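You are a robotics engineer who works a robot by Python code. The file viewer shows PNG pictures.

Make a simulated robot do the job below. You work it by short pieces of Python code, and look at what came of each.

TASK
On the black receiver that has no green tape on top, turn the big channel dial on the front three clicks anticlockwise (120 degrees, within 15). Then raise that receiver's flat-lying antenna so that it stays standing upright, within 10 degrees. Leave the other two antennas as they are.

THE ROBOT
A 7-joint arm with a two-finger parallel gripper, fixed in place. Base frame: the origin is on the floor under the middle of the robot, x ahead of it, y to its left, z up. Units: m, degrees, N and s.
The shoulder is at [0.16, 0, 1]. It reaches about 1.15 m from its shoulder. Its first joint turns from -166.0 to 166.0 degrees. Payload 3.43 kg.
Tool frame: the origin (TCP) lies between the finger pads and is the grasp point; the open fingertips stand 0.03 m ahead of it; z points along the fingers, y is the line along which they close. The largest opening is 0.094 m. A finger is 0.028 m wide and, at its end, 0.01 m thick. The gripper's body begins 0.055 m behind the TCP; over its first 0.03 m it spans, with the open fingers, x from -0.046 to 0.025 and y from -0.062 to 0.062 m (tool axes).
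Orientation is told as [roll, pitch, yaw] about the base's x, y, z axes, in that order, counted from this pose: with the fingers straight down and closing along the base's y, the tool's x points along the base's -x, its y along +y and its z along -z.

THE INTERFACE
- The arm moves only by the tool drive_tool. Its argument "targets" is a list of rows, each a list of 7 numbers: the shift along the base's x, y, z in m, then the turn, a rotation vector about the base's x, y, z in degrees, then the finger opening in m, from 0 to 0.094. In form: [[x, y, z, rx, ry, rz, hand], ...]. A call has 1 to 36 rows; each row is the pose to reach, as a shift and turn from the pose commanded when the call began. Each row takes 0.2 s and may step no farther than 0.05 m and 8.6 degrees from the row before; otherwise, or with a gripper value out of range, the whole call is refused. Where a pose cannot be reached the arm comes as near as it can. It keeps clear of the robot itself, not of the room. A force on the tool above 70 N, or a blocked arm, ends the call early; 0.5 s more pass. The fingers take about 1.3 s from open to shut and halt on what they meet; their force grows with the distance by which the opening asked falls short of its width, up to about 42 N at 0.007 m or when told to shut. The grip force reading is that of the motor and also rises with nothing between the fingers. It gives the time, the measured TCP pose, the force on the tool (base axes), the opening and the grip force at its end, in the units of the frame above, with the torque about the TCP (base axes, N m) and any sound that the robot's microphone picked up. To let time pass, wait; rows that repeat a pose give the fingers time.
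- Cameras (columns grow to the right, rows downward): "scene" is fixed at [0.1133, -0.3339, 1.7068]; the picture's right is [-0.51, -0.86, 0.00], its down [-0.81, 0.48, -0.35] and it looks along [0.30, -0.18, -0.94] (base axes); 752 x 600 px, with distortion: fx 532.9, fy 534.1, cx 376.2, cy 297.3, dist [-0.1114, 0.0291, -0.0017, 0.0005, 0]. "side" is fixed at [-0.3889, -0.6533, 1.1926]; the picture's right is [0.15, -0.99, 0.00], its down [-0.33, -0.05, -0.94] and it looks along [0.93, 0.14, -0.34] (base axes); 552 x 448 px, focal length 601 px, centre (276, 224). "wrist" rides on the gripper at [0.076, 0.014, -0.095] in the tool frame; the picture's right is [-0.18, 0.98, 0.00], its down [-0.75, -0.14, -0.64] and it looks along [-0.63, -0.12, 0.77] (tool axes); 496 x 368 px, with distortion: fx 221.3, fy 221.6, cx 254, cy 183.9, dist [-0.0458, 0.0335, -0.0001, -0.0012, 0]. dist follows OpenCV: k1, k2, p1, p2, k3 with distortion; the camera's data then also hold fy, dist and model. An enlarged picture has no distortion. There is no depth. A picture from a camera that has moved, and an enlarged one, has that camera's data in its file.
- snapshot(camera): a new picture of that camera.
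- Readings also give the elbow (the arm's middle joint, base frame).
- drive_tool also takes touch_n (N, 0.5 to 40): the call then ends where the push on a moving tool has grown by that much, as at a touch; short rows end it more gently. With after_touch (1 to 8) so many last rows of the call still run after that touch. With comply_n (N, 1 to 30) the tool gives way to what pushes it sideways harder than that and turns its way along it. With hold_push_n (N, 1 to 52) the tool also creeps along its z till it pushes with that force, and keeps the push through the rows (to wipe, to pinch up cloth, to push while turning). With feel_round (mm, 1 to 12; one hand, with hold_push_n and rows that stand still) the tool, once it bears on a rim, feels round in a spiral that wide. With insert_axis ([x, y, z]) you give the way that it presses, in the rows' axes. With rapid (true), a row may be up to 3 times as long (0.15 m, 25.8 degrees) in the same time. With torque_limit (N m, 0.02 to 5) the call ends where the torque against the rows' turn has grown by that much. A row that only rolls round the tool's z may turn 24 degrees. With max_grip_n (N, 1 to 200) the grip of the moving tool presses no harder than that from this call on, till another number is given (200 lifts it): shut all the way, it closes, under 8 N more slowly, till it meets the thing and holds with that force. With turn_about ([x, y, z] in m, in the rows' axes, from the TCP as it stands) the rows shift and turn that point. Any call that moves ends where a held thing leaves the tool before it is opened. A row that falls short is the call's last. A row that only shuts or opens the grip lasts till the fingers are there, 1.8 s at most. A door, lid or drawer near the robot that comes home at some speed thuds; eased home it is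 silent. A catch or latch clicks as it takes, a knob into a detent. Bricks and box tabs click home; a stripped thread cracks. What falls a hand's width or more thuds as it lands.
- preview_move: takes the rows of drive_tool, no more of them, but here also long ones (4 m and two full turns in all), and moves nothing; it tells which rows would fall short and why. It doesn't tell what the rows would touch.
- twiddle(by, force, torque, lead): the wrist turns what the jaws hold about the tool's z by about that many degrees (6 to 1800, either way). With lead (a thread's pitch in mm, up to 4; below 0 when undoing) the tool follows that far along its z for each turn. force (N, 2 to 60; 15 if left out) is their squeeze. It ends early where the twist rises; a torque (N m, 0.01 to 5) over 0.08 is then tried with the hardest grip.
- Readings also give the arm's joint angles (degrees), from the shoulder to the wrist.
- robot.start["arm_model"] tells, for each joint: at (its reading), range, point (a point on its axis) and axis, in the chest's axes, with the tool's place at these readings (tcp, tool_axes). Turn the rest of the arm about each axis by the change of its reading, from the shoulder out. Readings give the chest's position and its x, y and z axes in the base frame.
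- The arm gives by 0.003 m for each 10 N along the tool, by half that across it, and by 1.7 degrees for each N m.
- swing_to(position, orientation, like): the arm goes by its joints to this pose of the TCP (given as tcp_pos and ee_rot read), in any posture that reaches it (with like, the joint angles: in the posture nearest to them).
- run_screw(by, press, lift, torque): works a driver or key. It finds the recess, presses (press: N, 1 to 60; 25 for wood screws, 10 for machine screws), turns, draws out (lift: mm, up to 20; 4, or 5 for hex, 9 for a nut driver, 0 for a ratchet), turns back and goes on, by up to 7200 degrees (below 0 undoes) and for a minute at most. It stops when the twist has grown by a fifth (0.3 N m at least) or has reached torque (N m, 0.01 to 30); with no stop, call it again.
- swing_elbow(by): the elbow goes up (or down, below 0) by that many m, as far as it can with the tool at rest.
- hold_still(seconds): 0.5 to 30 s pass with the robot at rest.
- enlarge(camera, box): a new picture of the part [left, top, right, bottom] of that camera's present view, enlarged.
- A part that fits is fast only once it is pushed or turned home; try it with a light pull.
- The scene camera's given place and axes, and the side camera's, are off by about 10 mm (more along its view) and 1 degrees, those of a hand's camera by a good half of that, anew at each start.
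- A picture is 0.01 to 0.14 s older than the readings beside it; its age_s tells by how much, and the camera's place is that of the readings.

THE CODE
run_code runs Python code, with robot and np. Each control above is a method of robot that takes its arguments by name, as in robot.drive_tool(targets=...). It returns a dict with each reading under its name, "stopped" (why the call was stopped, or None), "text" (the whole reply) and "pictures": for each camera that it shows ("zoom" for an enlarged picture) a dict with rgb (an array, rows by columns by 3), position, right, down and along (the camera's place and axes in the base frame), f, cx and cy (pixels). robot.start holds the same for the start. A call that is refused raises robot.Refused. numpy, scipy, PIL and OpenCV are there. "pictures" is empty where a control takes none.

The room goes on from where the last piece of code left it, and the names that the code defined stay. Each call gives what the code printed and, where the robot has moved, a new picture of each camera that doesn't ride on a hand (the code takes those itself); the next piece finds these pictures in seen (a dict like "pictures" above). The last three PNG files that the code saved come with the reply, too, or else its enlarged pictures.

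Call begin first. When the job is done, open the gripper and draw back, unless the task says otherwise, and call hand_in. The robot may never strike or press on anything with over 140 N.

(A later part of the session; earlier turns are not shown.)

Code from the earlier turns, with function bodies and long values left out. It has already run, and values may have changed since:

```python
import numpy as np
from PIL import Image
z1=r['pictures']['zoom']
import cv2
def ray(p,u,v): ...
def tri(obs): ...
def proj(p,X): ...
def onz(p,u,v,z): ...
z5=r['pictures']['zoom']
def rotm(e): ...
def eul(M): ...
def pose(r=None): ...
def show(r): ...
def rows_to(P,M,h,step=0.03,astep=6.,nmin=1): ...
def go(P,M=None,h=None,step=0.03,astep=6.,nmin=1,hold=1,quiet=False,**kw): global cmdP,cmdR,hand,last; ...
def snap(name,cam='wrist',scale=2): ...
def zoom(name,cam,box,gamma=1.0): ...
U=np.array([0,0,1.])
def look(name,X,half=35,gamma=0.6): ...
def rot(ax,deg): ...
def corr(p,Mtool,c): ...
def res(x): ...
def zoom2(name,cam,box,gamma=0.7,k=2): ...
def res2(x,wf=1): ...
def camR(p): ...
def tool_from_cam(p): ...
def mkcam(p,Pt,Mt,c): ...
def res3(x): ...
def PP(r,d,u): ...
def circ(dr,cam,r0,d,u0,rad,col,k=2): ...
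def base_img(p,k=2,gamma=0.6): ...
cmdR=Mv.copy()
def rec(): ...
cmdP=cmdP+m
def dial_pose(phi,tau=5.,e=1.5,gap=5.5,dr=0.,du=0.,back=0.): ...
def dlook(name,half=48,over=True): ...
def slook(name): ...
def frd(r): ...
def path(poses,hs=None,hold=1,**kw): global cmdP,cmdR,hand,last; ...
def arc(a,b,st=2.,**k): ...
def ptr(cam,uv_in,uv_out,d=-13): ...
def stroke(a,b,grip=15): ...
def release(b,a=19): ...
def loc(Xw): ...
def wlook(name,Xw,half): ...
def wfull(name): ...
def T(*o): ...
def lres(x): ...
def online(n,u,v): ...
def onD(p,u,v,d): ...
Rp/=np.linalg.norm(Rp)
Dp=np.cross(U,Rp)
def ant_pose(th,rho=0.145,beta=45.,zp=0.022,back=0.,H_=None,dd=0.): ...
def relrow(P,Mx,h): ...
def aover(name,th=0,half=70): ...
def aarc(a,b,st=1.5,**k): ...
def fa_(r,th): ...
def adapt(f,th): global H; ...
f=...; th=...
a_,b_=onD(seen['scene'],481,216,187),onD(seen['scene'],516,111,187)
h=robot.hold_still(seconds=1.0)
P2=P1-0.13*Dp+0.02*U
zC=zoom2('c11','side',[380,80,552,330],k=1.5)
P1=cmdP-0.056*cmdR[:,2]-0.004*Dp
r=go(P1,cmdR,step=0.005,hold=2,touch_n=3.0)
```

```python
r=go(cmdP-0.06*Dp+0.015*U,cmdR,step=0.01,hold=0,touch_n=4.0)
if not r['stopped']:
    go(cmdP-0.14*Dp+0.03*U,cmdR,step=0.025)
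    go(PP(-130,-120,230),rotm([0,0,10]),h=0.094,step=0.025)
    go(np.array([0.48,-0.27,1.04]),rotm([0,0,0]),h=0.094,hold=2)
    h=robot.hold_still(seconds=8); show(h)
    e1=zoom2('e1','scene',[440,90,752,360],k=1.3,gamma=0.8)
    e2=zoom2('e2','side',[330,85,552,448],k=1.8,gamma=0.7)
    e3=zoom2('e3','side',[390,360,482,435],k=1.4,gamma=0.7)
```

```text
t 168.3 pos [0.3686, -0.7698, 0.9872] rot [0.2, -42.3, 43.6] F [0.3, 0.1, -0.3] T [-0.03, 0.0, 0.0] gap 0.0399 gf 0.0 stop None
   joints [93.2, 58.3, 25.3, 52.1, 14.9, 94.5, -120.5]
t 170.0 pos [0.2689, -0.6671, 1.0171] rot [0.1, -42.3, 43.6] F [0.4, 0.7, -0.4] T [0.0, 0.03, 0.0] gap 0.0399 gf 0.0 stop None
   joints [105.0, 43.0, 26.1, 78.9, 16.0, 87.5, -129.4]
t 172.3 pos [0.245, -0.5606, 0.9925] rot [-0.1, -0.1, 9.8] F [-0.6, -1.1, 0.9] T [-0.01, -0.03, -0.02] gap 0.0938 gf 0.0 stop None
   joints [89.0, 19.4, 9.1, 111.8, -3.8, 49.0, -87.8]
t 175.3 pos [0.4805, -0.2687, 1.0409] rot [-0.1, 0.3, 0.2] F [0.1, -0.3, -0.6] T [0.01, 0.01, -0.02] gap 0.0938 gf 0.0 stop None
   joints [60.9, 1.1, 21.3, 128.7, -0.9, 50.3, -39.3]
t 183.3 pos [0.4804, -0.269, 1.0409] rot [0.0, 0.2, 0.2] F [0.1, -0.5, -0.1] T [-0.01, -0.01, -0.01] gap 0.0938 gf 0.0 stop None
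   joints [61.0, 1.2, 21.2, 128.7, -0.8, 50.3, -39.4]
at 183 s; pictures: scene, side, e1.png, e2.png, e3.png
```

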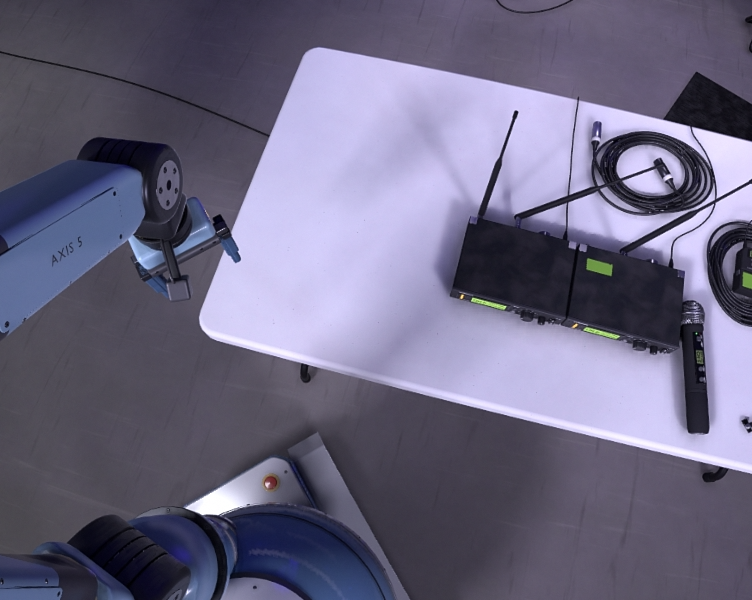

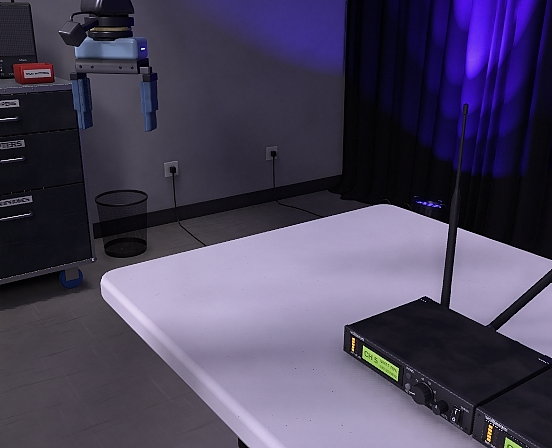

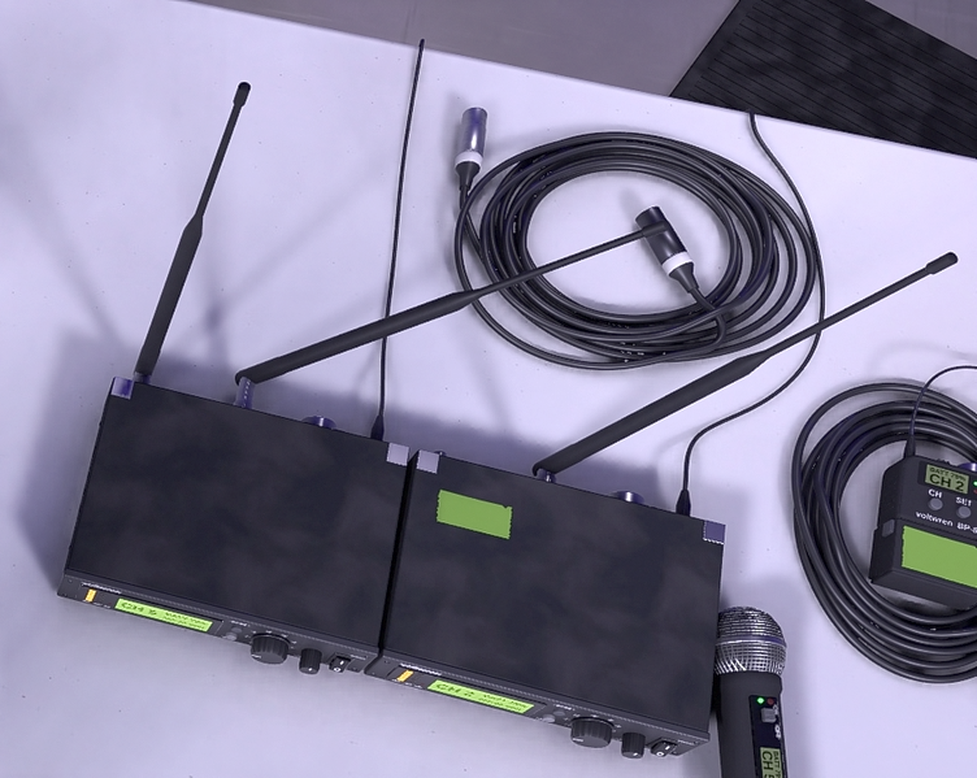

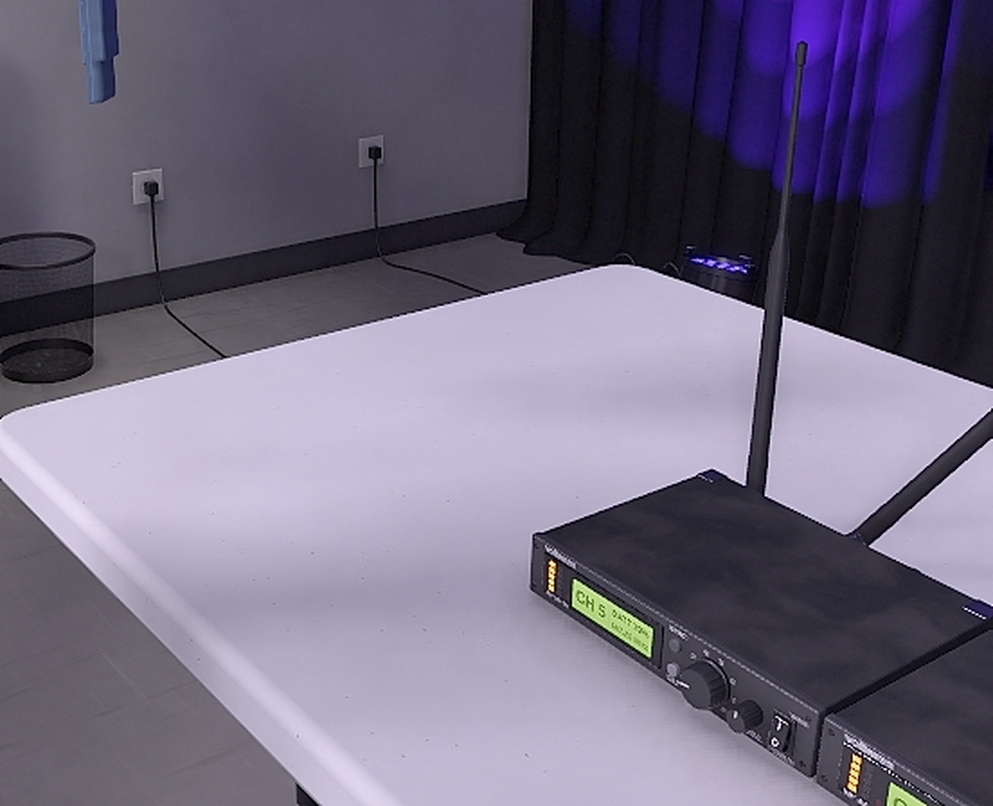

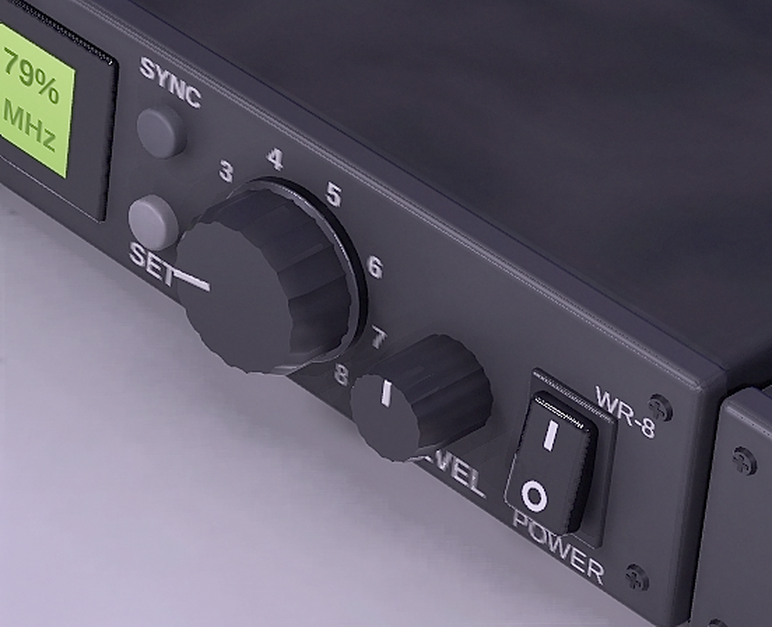

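```python
tip=tri([(e1,245/1.3,85/1.3),(e2,802/1.8,44/1.8)]); bs=tri([(e1,147/1.3,365/1.3),(e2,756/1.8,490/1.8)])
v=tip[0]-bs[0]; print(tip,bs,'tilt',np.degrees(np.arccos(v[2]/np.linalg.norm(v))))
def shift(a,b,box,m=12):
    g=lambda p:cv2.cvtColor(p['rgb'],cv2.COLOR_RGB2GRAY)
    l,t,r_,bt=box; R_=cv2.matchTemplate(g(b)[t-m:bt+m,l-m:r_+m],g(a)[t:bt,l:r_],cv2.TM_CCOEFF_NORMED); _,mx,_,xy=cv2.minMaxLoc(R_); return (xy[0]-m,xy[1]-m,round(mx,2))
n5=robot.enlarge(camera='scene',box=[560,80,752,260])['pictures']['zoom']
n1=robot.enlarge(camera='scene',box=[430,180,630,360])['pictures']['zoom']
print('px per mm ~',z5['f']/1000)
print('other receiver antenna tip',shift(z5,n5,(660,310,735,370)),'antenna B mid',shift(z5,n5,(90,360,140,420)))
print('receiver front-left',shift(z1,n1,(95,340,200,410)),'taped receiver',shift(z1,n1,(540,250,660,330)))
Image.fromarray(np.hstack([z5['rgb'],n5['rgb']])).save('cmp.png')
```

```text
(array([ 0.4637, -0.7825,  1.0707]), [0.0019, 0.0019]) (array([ 0.4608, -0.7841,  0.7687]), [0.0033, 0.0033]) tilt 0.6193868161530011
px per mm ~ 1.649
other receiver antenna tip (0, 0, 1.0) antenna B mid (0, 1, 1.0)
receiver front-left (-1, 2, 0.98) taped receiver (0, 0, 1.0)
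at 183 s; pictures: cmp.png
```

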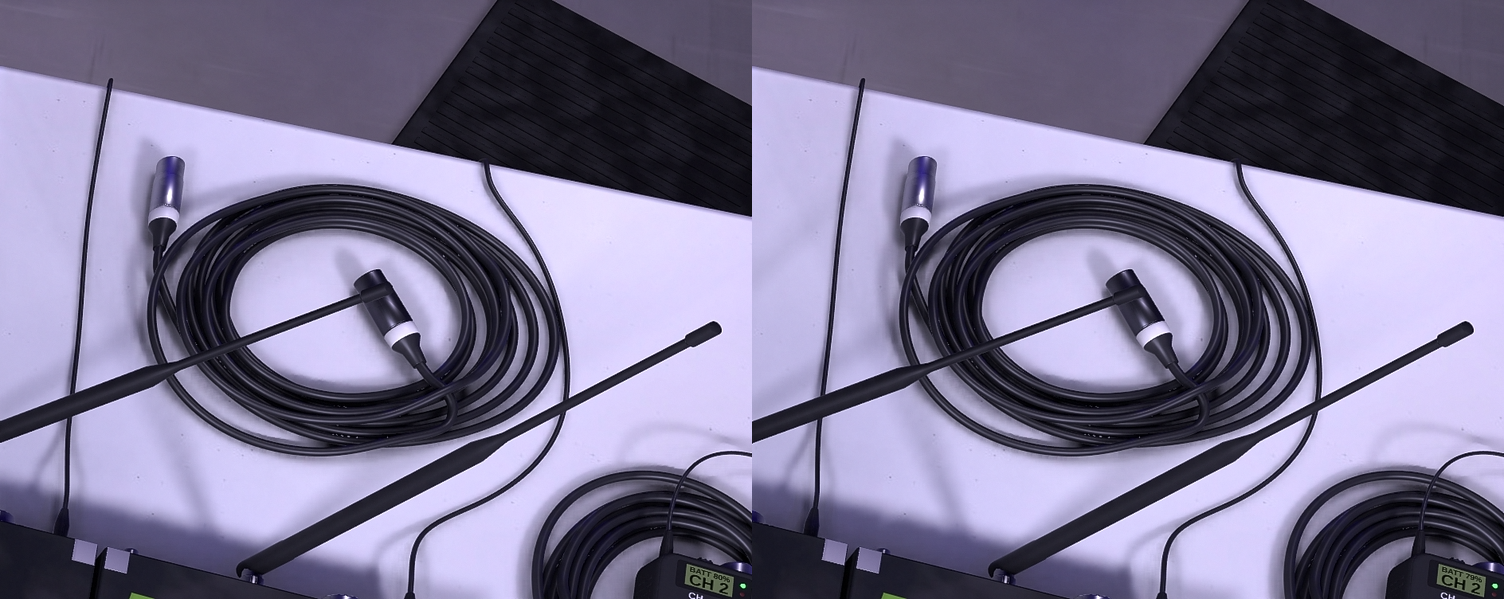

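Request:
hand_in()

```text
Handed in.
```

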